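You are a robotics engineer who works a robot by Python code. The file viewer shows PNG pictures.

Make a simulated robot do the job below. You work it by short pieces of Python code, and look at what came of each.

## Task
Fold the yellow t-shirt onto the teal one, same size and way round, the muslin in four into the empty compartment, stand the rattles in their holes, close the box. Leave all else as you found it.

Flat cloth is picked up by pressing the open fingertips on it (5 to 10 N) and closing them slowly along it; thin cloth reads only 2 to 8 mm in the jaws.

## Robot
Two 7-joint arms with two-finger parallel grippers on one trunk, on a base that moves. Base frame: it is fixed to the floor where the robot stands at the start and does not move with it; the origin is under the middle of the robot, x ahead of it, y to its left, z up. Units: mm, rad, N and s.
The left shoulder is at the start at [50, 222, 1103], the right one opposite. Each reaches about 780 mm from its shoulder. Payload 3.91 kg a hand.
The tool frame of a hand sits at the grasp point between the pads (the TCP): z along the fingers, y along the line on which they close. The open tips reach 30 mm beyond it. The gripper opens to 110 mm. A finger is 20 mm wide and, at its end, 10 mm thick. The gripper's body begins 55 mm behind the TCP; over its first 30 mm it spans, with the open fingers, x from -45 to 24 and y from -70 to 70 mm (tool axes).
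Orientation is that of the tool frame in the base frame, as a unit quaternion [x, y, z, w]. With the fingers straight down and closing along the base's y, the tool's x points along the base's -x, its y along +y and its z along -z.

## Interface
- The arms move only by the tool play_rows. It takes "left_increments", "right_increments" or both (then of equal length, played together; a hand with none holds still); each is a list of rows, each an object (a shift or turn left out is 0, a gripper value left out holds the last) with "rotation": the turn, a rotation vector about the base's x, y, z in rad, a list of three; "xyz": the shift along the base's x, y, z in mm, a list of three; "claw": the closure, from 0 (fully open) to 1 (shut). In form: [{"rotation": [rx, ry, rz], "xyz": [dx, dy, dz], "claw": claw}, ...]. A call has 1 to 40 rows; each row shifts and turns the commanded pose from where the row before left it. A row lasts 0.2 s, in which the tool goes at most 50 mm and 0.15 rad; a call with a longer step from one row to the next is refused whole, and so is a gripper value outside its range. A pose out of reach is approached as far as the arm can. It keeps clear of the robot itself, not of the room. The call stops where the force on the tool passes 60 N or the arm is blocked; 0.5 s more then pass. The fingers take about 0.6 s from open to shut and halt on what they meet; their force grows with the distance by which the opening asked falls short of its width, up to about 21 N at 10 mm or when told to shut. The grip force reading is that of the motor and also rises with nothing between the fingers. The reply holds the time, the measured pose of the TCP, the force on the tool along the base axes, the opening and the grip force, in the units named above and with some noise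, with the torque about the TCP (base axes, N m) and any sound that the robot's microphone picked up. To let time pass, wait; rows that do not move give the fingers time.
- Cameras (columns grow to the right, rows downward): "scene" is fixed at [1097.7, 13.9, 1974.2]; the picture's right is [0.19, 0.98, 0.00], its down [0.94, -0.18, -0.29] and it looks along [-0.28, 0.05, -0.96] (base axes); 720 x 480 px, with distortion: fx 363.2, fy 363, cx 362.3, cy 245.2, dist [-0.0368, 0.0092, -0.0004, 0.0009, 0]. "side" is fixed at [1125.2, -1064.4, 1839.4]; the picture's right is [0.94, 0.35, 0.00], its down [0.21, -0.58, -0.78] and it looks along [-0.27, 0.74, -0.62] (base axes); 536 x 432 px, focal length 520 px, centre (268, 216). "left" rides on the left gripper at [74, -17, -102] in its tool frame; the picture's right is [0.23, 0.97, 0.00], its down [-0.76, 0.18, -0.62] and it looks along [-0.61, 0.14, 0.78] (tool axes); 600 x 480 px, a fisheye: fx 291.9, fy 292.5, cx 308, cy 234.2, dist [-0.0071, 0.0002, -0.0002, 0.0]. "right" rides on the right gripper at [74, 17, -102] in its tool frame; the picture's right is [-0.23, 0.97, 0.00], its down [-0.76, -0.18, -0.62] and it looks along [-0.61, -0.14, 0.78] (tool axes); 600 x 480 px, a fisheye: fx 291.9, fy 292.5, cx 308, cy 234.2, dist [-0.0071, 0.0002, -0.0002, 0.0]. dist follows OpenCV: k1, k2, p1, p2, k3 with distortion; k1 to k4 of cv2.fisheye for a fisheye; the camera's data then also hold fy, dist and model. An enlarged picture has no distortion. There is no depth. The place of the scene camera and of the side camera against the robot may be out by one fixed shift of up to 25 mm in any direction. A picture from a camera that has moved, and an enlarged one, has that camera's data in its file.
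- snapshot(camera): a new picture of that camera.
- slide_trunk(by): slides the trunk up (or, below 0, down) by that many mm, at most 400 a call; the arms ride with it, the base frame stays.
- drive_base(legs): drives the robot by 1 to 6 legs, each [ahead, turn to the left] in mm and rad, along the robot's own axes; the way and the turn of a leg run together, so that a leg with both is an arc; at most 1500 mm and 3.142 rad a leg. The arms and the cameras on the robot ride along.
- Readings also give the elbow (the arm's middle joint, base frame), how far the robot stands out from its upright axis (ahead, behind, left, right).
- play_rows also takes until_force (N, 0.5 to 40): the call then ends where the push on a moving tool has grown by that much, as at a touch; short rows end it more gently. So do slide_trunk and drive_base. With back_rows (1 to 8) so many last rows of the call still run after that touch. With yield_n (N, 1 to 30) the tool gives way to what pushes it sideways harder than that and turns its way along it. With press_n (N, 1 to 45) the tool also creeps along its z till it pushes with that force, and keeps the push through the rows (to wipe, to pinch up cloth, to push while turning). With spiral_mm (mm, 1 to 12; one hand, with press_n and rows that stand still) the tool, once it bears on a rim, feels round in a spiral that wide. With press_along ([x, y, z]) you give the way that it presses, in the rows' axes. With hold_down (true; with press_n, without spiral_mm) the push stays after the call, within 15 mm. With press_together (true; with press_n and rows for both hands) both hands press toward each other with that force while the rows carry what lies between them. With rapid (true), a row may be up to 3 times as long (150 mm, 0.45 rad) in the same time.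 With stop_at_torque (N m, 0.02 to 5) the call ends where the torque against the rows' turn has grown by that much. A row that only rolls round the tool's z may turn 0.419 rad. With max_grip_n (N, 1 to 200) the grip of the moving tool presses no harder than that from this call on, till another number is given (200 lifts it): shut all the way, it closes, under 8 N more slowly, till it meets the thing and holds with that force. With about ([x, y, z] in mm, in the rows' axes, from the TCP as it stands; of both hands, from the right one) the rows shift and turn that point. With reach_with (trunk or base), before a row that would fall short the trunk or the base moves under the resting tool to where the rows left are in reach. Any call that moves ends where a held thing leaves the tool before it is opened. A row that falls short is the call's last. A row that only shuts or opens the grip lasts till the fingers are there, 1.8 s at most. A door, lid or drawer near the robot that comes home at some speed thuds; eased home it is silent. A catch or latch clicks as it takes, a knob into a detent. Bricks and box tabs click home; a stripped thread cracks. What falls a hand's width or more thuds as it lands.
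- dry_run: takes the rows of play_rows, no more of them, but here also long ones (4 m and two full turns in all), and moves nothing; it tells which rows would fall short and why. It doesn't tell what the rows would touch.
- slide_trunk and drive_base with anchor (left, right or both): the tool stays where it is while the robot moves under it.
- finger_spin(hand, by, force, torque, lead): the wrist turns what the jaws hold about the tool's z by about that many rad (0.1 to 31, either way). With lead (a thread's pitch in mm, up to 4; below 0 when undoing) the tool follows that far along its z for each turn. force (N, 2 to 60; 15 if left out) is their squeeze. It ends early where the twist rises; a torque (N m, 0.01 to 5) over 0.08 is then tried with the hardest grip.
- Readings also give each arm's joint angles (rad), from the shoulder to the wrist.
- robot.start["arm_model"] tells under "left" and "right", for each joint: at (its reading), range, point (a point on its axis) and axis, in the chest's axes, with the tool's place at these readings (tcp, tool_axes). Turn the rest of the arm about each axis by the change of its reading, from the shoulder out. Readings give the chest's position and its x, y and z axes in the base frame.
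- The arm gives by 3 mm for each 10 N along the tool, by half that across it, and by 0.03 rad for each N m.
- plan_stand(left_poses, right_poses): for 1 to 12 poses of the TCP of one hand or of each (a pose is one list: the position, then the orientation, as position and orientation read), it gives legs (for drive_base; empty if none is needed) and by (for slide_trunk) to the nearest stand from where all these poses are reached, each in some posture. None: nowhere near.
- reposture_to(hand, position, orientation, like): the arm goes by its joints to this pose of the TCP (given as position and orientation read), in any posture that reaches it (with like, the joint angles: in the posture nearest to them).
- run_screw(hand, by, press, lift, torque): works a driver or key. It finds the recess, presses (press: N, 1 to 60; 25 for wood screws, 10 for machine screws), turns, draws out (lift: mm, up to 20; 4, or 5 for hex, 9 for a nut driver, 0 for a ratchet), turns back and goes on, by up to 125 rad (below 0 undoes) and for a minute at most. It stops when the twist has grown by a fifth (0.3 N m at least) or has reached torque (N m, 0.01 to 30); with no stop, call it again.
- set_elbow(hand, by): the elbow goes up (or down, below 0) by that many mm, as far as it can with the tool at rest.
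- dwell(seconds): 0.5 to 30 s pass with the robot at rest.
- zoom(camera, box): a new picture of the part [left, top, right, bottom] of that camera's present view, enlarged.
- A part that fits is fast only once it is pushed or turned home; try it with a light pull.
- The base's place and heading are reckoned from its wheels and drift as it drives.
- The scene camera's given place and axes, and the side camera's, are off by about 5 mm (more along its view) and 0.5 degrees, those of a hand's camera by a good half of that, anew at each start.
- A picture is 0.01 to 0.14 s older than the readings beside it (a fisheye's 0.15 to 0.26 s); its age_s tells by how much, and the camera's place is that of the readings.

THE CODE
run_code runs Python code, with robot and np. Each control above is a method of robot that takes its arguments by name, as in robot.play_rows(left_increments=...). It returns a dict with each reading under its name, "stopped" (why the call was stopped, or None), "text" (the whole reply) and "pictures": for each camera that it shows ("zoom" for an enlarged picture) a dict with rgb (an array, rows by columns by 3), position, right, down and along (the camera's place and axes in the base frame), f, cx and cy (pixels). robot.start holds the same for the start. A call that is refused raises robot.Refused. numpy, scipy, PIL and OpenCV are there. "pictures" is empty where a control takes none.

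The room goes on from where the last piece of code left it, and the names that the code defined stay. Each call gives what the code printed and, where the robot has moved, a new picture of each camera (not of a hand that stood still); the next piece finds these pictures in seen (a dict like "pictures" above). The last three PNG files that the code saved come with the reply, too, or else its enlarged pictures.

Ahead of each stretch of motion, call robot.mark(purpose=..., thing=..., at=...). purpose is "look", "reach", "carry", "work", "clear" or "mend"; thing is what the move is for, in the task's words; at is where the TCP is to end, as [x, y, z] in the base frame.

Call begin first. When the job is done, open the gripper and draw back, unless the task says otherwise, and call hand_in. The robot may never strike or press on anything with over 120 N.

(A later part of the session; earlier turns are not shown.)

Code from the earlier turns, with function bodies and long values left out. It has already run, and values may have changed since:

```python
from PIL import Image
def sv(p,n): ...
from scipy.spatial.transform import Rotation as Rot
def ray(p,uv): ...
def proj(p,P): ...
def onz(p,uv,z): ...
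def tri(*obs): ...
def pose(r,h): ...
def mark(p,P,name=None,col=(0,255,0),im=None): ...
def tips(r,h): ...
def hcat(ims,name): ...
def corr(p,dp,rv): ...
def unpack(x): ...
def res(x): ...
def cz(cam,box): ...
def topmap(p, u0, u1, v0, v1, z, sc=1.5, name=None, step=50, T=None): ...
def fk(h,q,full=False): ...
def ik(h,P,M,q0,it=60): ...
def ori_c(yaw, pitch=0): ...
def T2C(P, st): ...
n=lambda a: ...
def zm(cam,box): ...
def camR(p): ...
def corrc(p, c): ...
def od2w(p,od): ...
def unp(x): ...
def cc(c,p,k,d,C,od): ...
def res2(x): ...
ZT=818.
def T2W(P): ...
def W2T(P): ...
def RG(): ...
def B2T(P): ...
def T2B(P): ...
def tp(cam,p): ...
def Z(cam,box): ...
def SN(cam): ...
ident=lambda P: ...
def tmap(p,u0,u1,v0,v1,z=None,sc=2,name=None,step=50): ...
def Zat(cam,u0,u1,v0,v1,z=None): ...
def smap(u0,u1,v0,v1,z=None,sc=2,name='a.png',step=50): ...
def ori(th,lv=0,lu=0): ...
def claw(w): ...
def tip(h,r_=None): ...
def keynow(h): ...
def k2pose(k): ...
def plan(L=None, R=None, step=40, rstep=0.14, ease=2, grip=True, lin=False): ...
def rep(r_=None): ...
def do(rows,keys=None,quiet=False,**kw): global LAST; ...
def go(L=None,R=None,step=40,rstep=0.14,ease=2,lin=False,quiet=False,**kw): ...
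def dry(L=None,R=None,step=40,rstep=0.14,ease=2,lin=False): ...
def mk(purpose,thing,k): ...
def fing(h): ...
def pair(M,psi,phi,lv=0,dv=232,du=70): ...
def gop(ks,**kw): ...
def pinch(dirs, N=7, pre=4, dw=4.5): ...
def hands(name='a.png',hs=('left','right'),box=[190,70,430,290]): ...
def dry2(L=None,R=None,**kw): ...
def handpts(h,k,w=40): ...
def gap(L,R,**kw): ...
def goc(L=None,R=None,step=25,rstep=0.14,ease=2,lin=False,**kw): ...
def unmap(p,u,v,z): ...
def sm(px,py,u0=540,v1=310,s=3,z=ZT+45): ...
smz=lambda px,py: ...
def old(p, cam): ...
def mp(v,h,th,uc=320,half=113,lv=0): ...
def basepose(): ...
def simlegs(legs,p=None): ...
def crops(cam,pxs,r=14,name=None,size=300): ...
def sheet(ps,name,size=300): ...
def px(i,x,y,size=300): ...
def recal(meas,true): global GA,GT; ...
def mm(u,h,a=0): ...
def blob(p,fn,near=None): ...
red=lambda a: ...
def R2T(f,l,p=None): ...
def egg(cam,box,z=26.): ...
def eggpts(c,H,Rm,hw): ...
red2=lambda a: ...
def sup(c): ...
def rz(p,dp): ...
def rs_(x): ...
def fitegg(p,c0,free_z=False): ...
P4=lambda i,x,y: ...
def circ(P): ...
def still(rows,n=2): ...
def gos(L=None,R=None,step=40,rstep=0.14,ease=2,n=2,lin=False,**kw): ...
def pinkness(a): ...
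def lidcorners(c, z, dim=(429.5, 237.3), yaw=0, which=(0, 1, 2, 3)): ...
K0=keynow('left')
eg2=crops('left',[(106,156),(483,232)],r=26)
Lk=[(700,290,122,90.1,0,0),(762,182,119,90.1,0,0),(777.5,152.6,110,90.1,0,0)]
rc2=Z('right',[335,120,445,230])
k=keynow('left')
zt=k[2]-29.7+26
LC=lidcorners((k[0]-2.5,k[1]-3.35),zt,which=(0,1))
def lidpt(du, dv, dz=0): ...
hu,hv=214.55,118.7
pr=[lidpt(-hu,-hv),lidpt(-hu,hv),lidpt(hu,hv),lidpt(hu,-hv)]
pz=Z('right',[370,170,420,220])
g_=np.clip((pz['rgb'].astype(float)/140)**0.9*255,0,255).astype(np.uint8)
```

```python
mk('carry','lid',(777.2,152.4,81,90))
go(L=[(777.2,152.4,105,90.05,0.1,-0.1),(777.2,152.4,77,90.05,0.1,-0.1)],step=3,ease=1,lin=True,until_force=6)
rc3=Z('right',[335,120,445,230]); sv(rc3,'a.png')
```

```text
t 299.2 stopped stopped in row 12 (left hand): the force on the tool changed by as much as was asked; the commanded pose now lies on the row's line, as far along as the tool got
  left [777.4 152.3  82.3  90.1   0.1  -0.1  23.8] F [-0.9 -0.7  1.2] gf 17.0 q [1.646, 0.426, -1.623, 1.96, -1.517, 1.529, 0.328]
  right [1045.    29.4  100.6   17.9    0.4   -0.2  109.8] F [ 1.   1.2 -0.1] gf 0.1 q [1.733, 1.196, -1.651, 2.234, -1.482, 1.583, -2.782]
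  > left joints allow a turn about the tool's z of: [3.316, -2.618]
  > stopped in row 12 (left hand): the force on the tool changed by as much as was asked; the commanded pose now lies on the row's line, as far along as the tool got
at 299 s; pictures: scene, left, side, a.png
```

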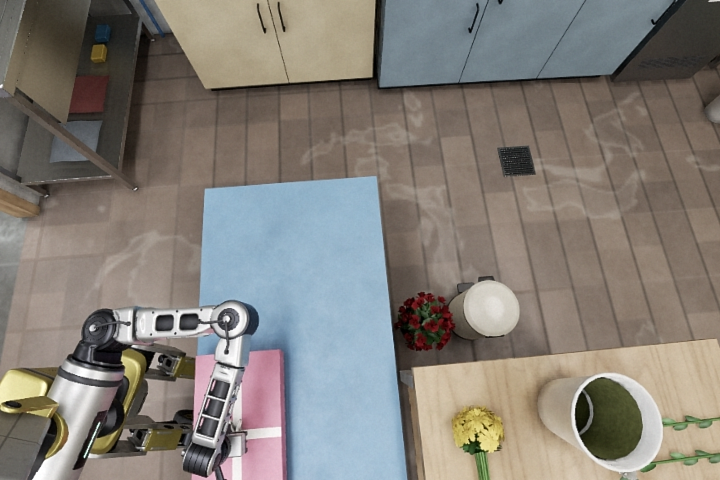

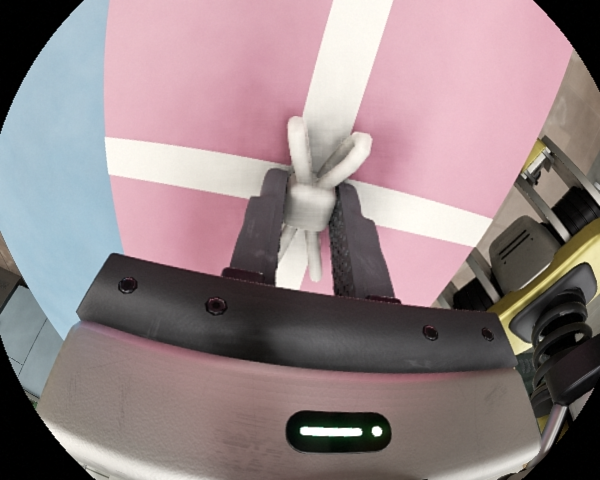

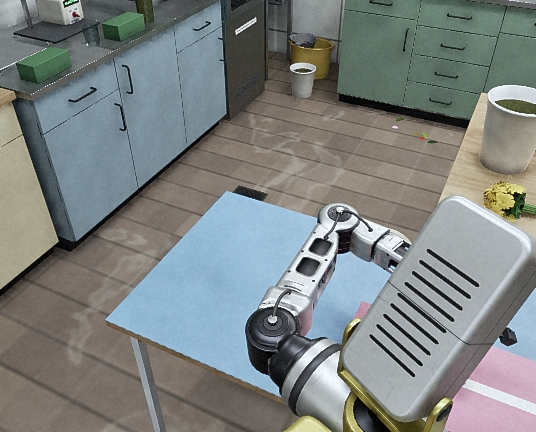

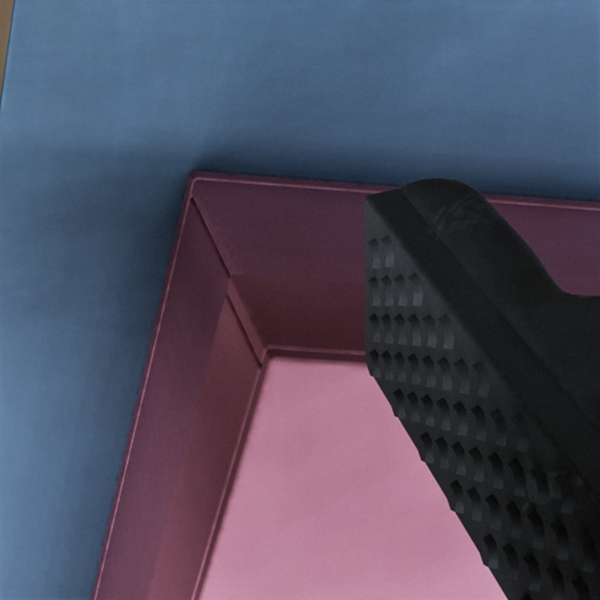

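```python
mk('work','lid',(777.4,152.3,81.5,90))
do({'left_increments':[{'xyz':[0,0,0]}]*3},press_n=7)
```

```text
t 299.9 stopped None
  left [777.3 152.3  81.8  90.1   0.1  -0.1  23.8] F [-1.1 -3.   3.3] gf 16.0 q [1.644, 0.426, -1.623, 1.958, -1.518, 1.527, 0.326]
  right [1044.9   29.4  100.8   17.9    0.5   -0.1  109.8] F [1.  1.2 0. ] gf 0.0 q [1.733, 1.196, -1.651, 2.234, -1.484, 1.583, -2.782]
  > left joints allow a turn about the tool's z of: [3.316, -2.618]
at 300 s; pictures: scene, side
```

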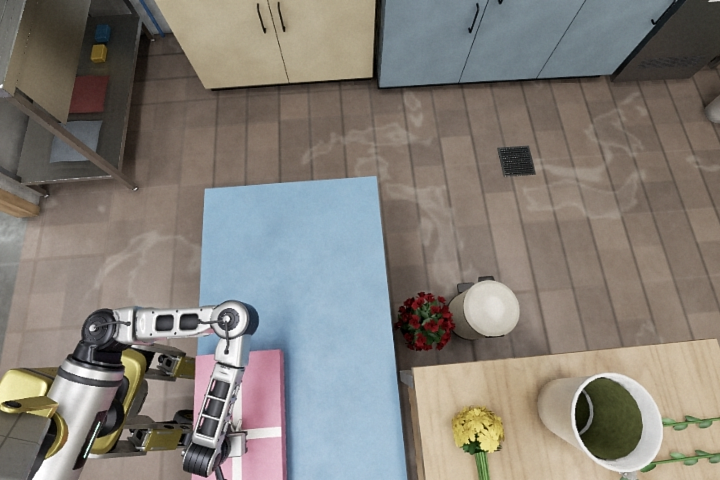

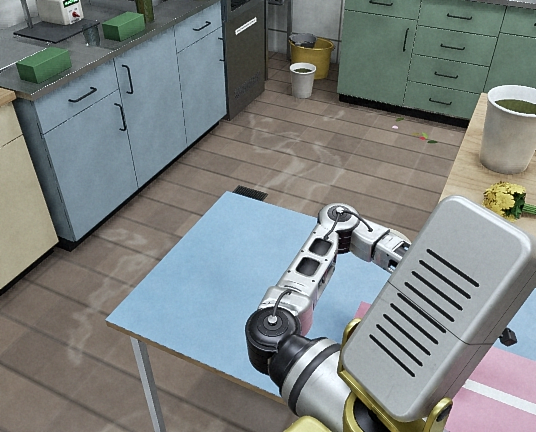

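```python
Lk=[(777.3,152.3,100,90,0,0,56),(772,153,145,90,0,0,80),(690,170,190,92,0,0,105),(490,200,205,100,0,0,110)]
Rk=[(1047,27,112,18,0,0,110),(1052,22,135,17,0,0,110),(1060,15,175,15,0,0,110),(1065,10,205,12,0,0,110)]
dry2(Lk,Rk)
mk('clear','lid',Lk[-1])
rows,keys=plan(Lk,Rk,40,0.14,2)
rows['left_increments']=[{'xyz':[0,0,0.5],'claw':claw(40)},{'xyz':[0,0,0.5],'claw':claw(48)}]+rows['left_increments']
for r_ in rows['left_increments'][2:]: r_['claw']=min(r_['claw'],claw(48))
rows['right_increments']=[{'xyz':[0,0,0]}]*2+rows['right_increments']
do(rows,max_grip_n=200)
smap(500,930,-20,340,ZT+78,2.3,'a.png')
```

```text
12 rows: every row is in reach
t 304.4 stopped None
  left [489.7 199.7 202.8  99.5   0.3   0.2 108.7] F [1.7 0.4 1.3] gf 0.1 q [1.822, 1.424, -1.335, 2.203, -1.241, 1.93, -0.197]
  right [1065.1   10.   204.7   12.1   -0.    -0.2  109.8] F [ 0.9  0.9 -0.1] gf 0.0 q [1.92, 1.229, -1.473, 2.149, -1.227, 1.855, -2.74]
  > left joints allow a turn about the tool's z of: [2.793, -3.142]
  > right joints allow a turn about the tool's z of: [5.76, -0.175]
at 304 s; pictures: scene, right, left, side, a.png
```

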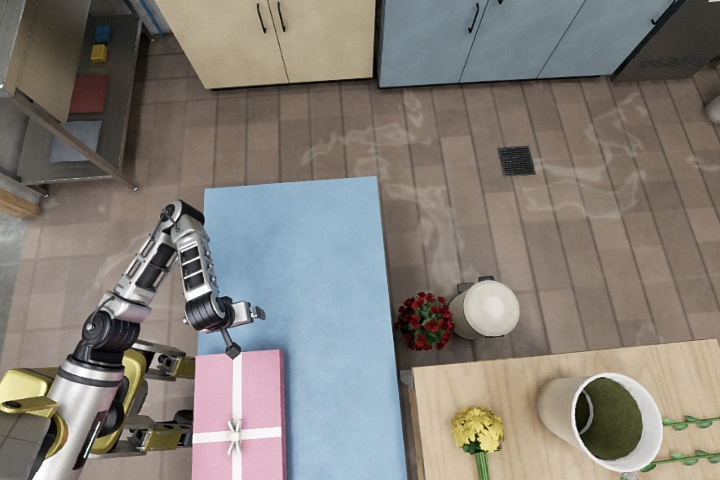

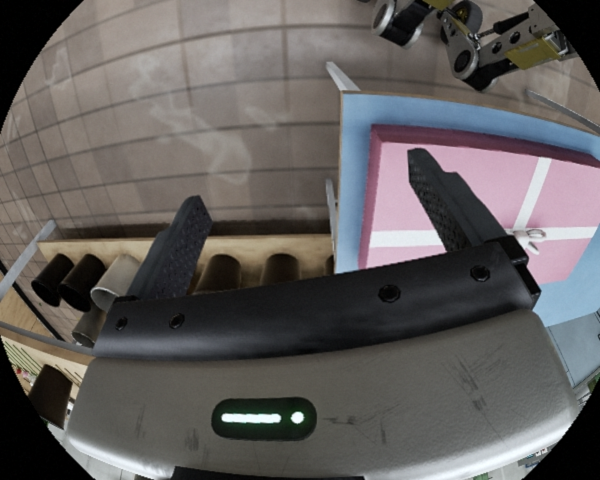

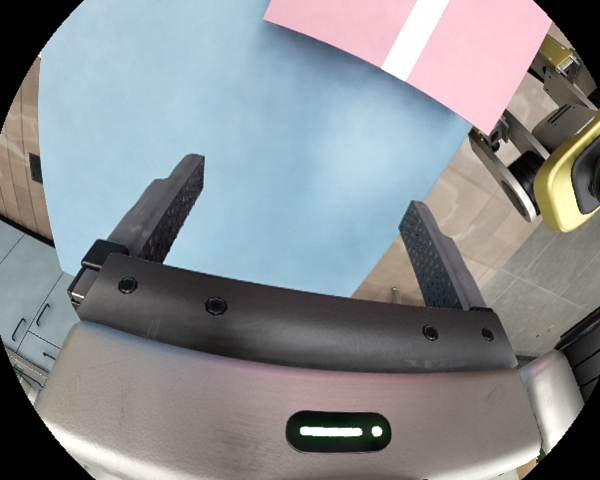

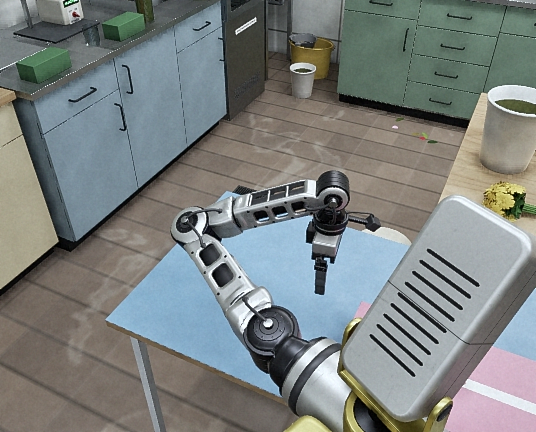

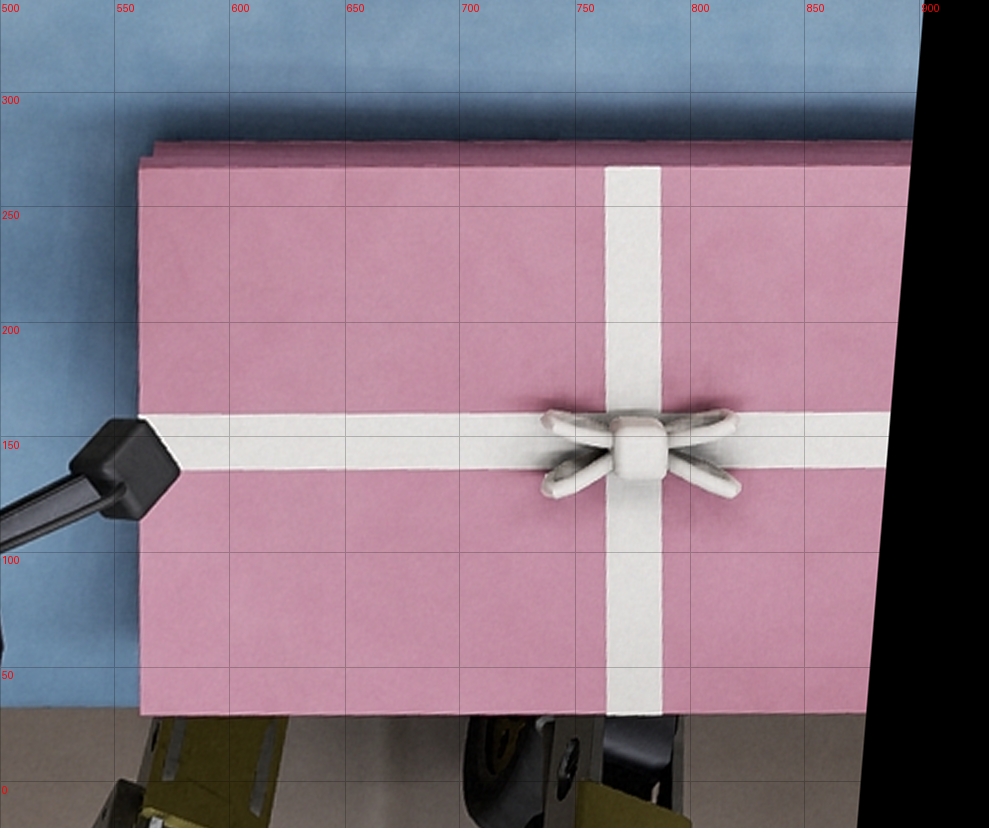

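```python
a=Z('right',[340,100,600,290]); b=Z('right',[345,110,425,270])
hcat([Image.fromarray(a['rgb']),Image.fromarray(b['rgb'])],'a.png')
```

```text
at 304 s; pictures: a.png
```

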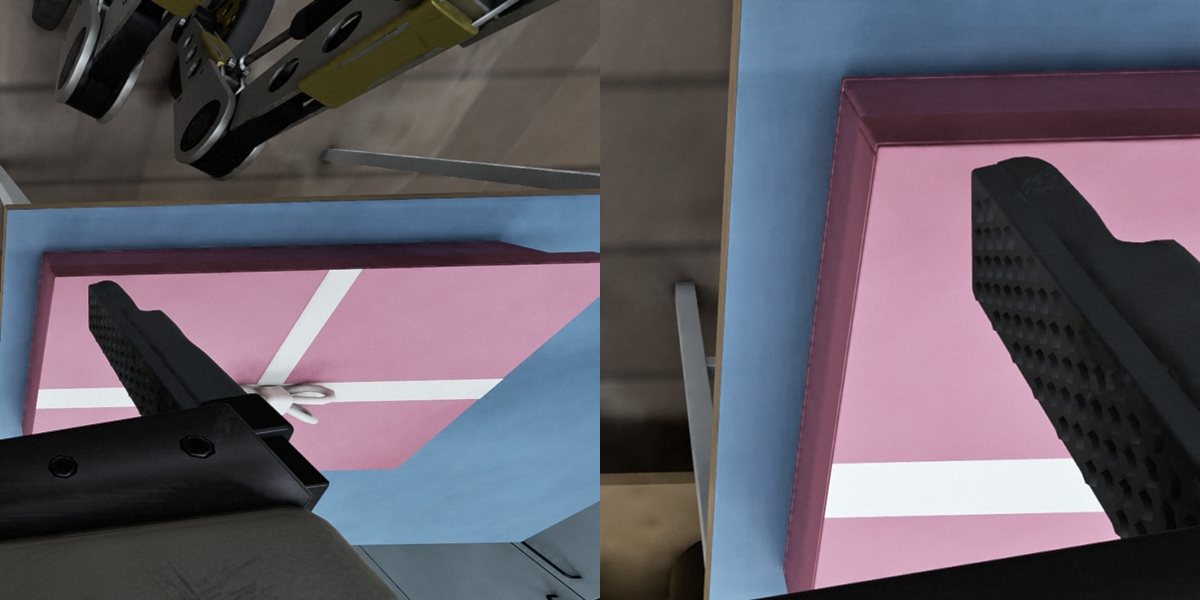

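Request:
hand_in()

```text
Handed in.
```

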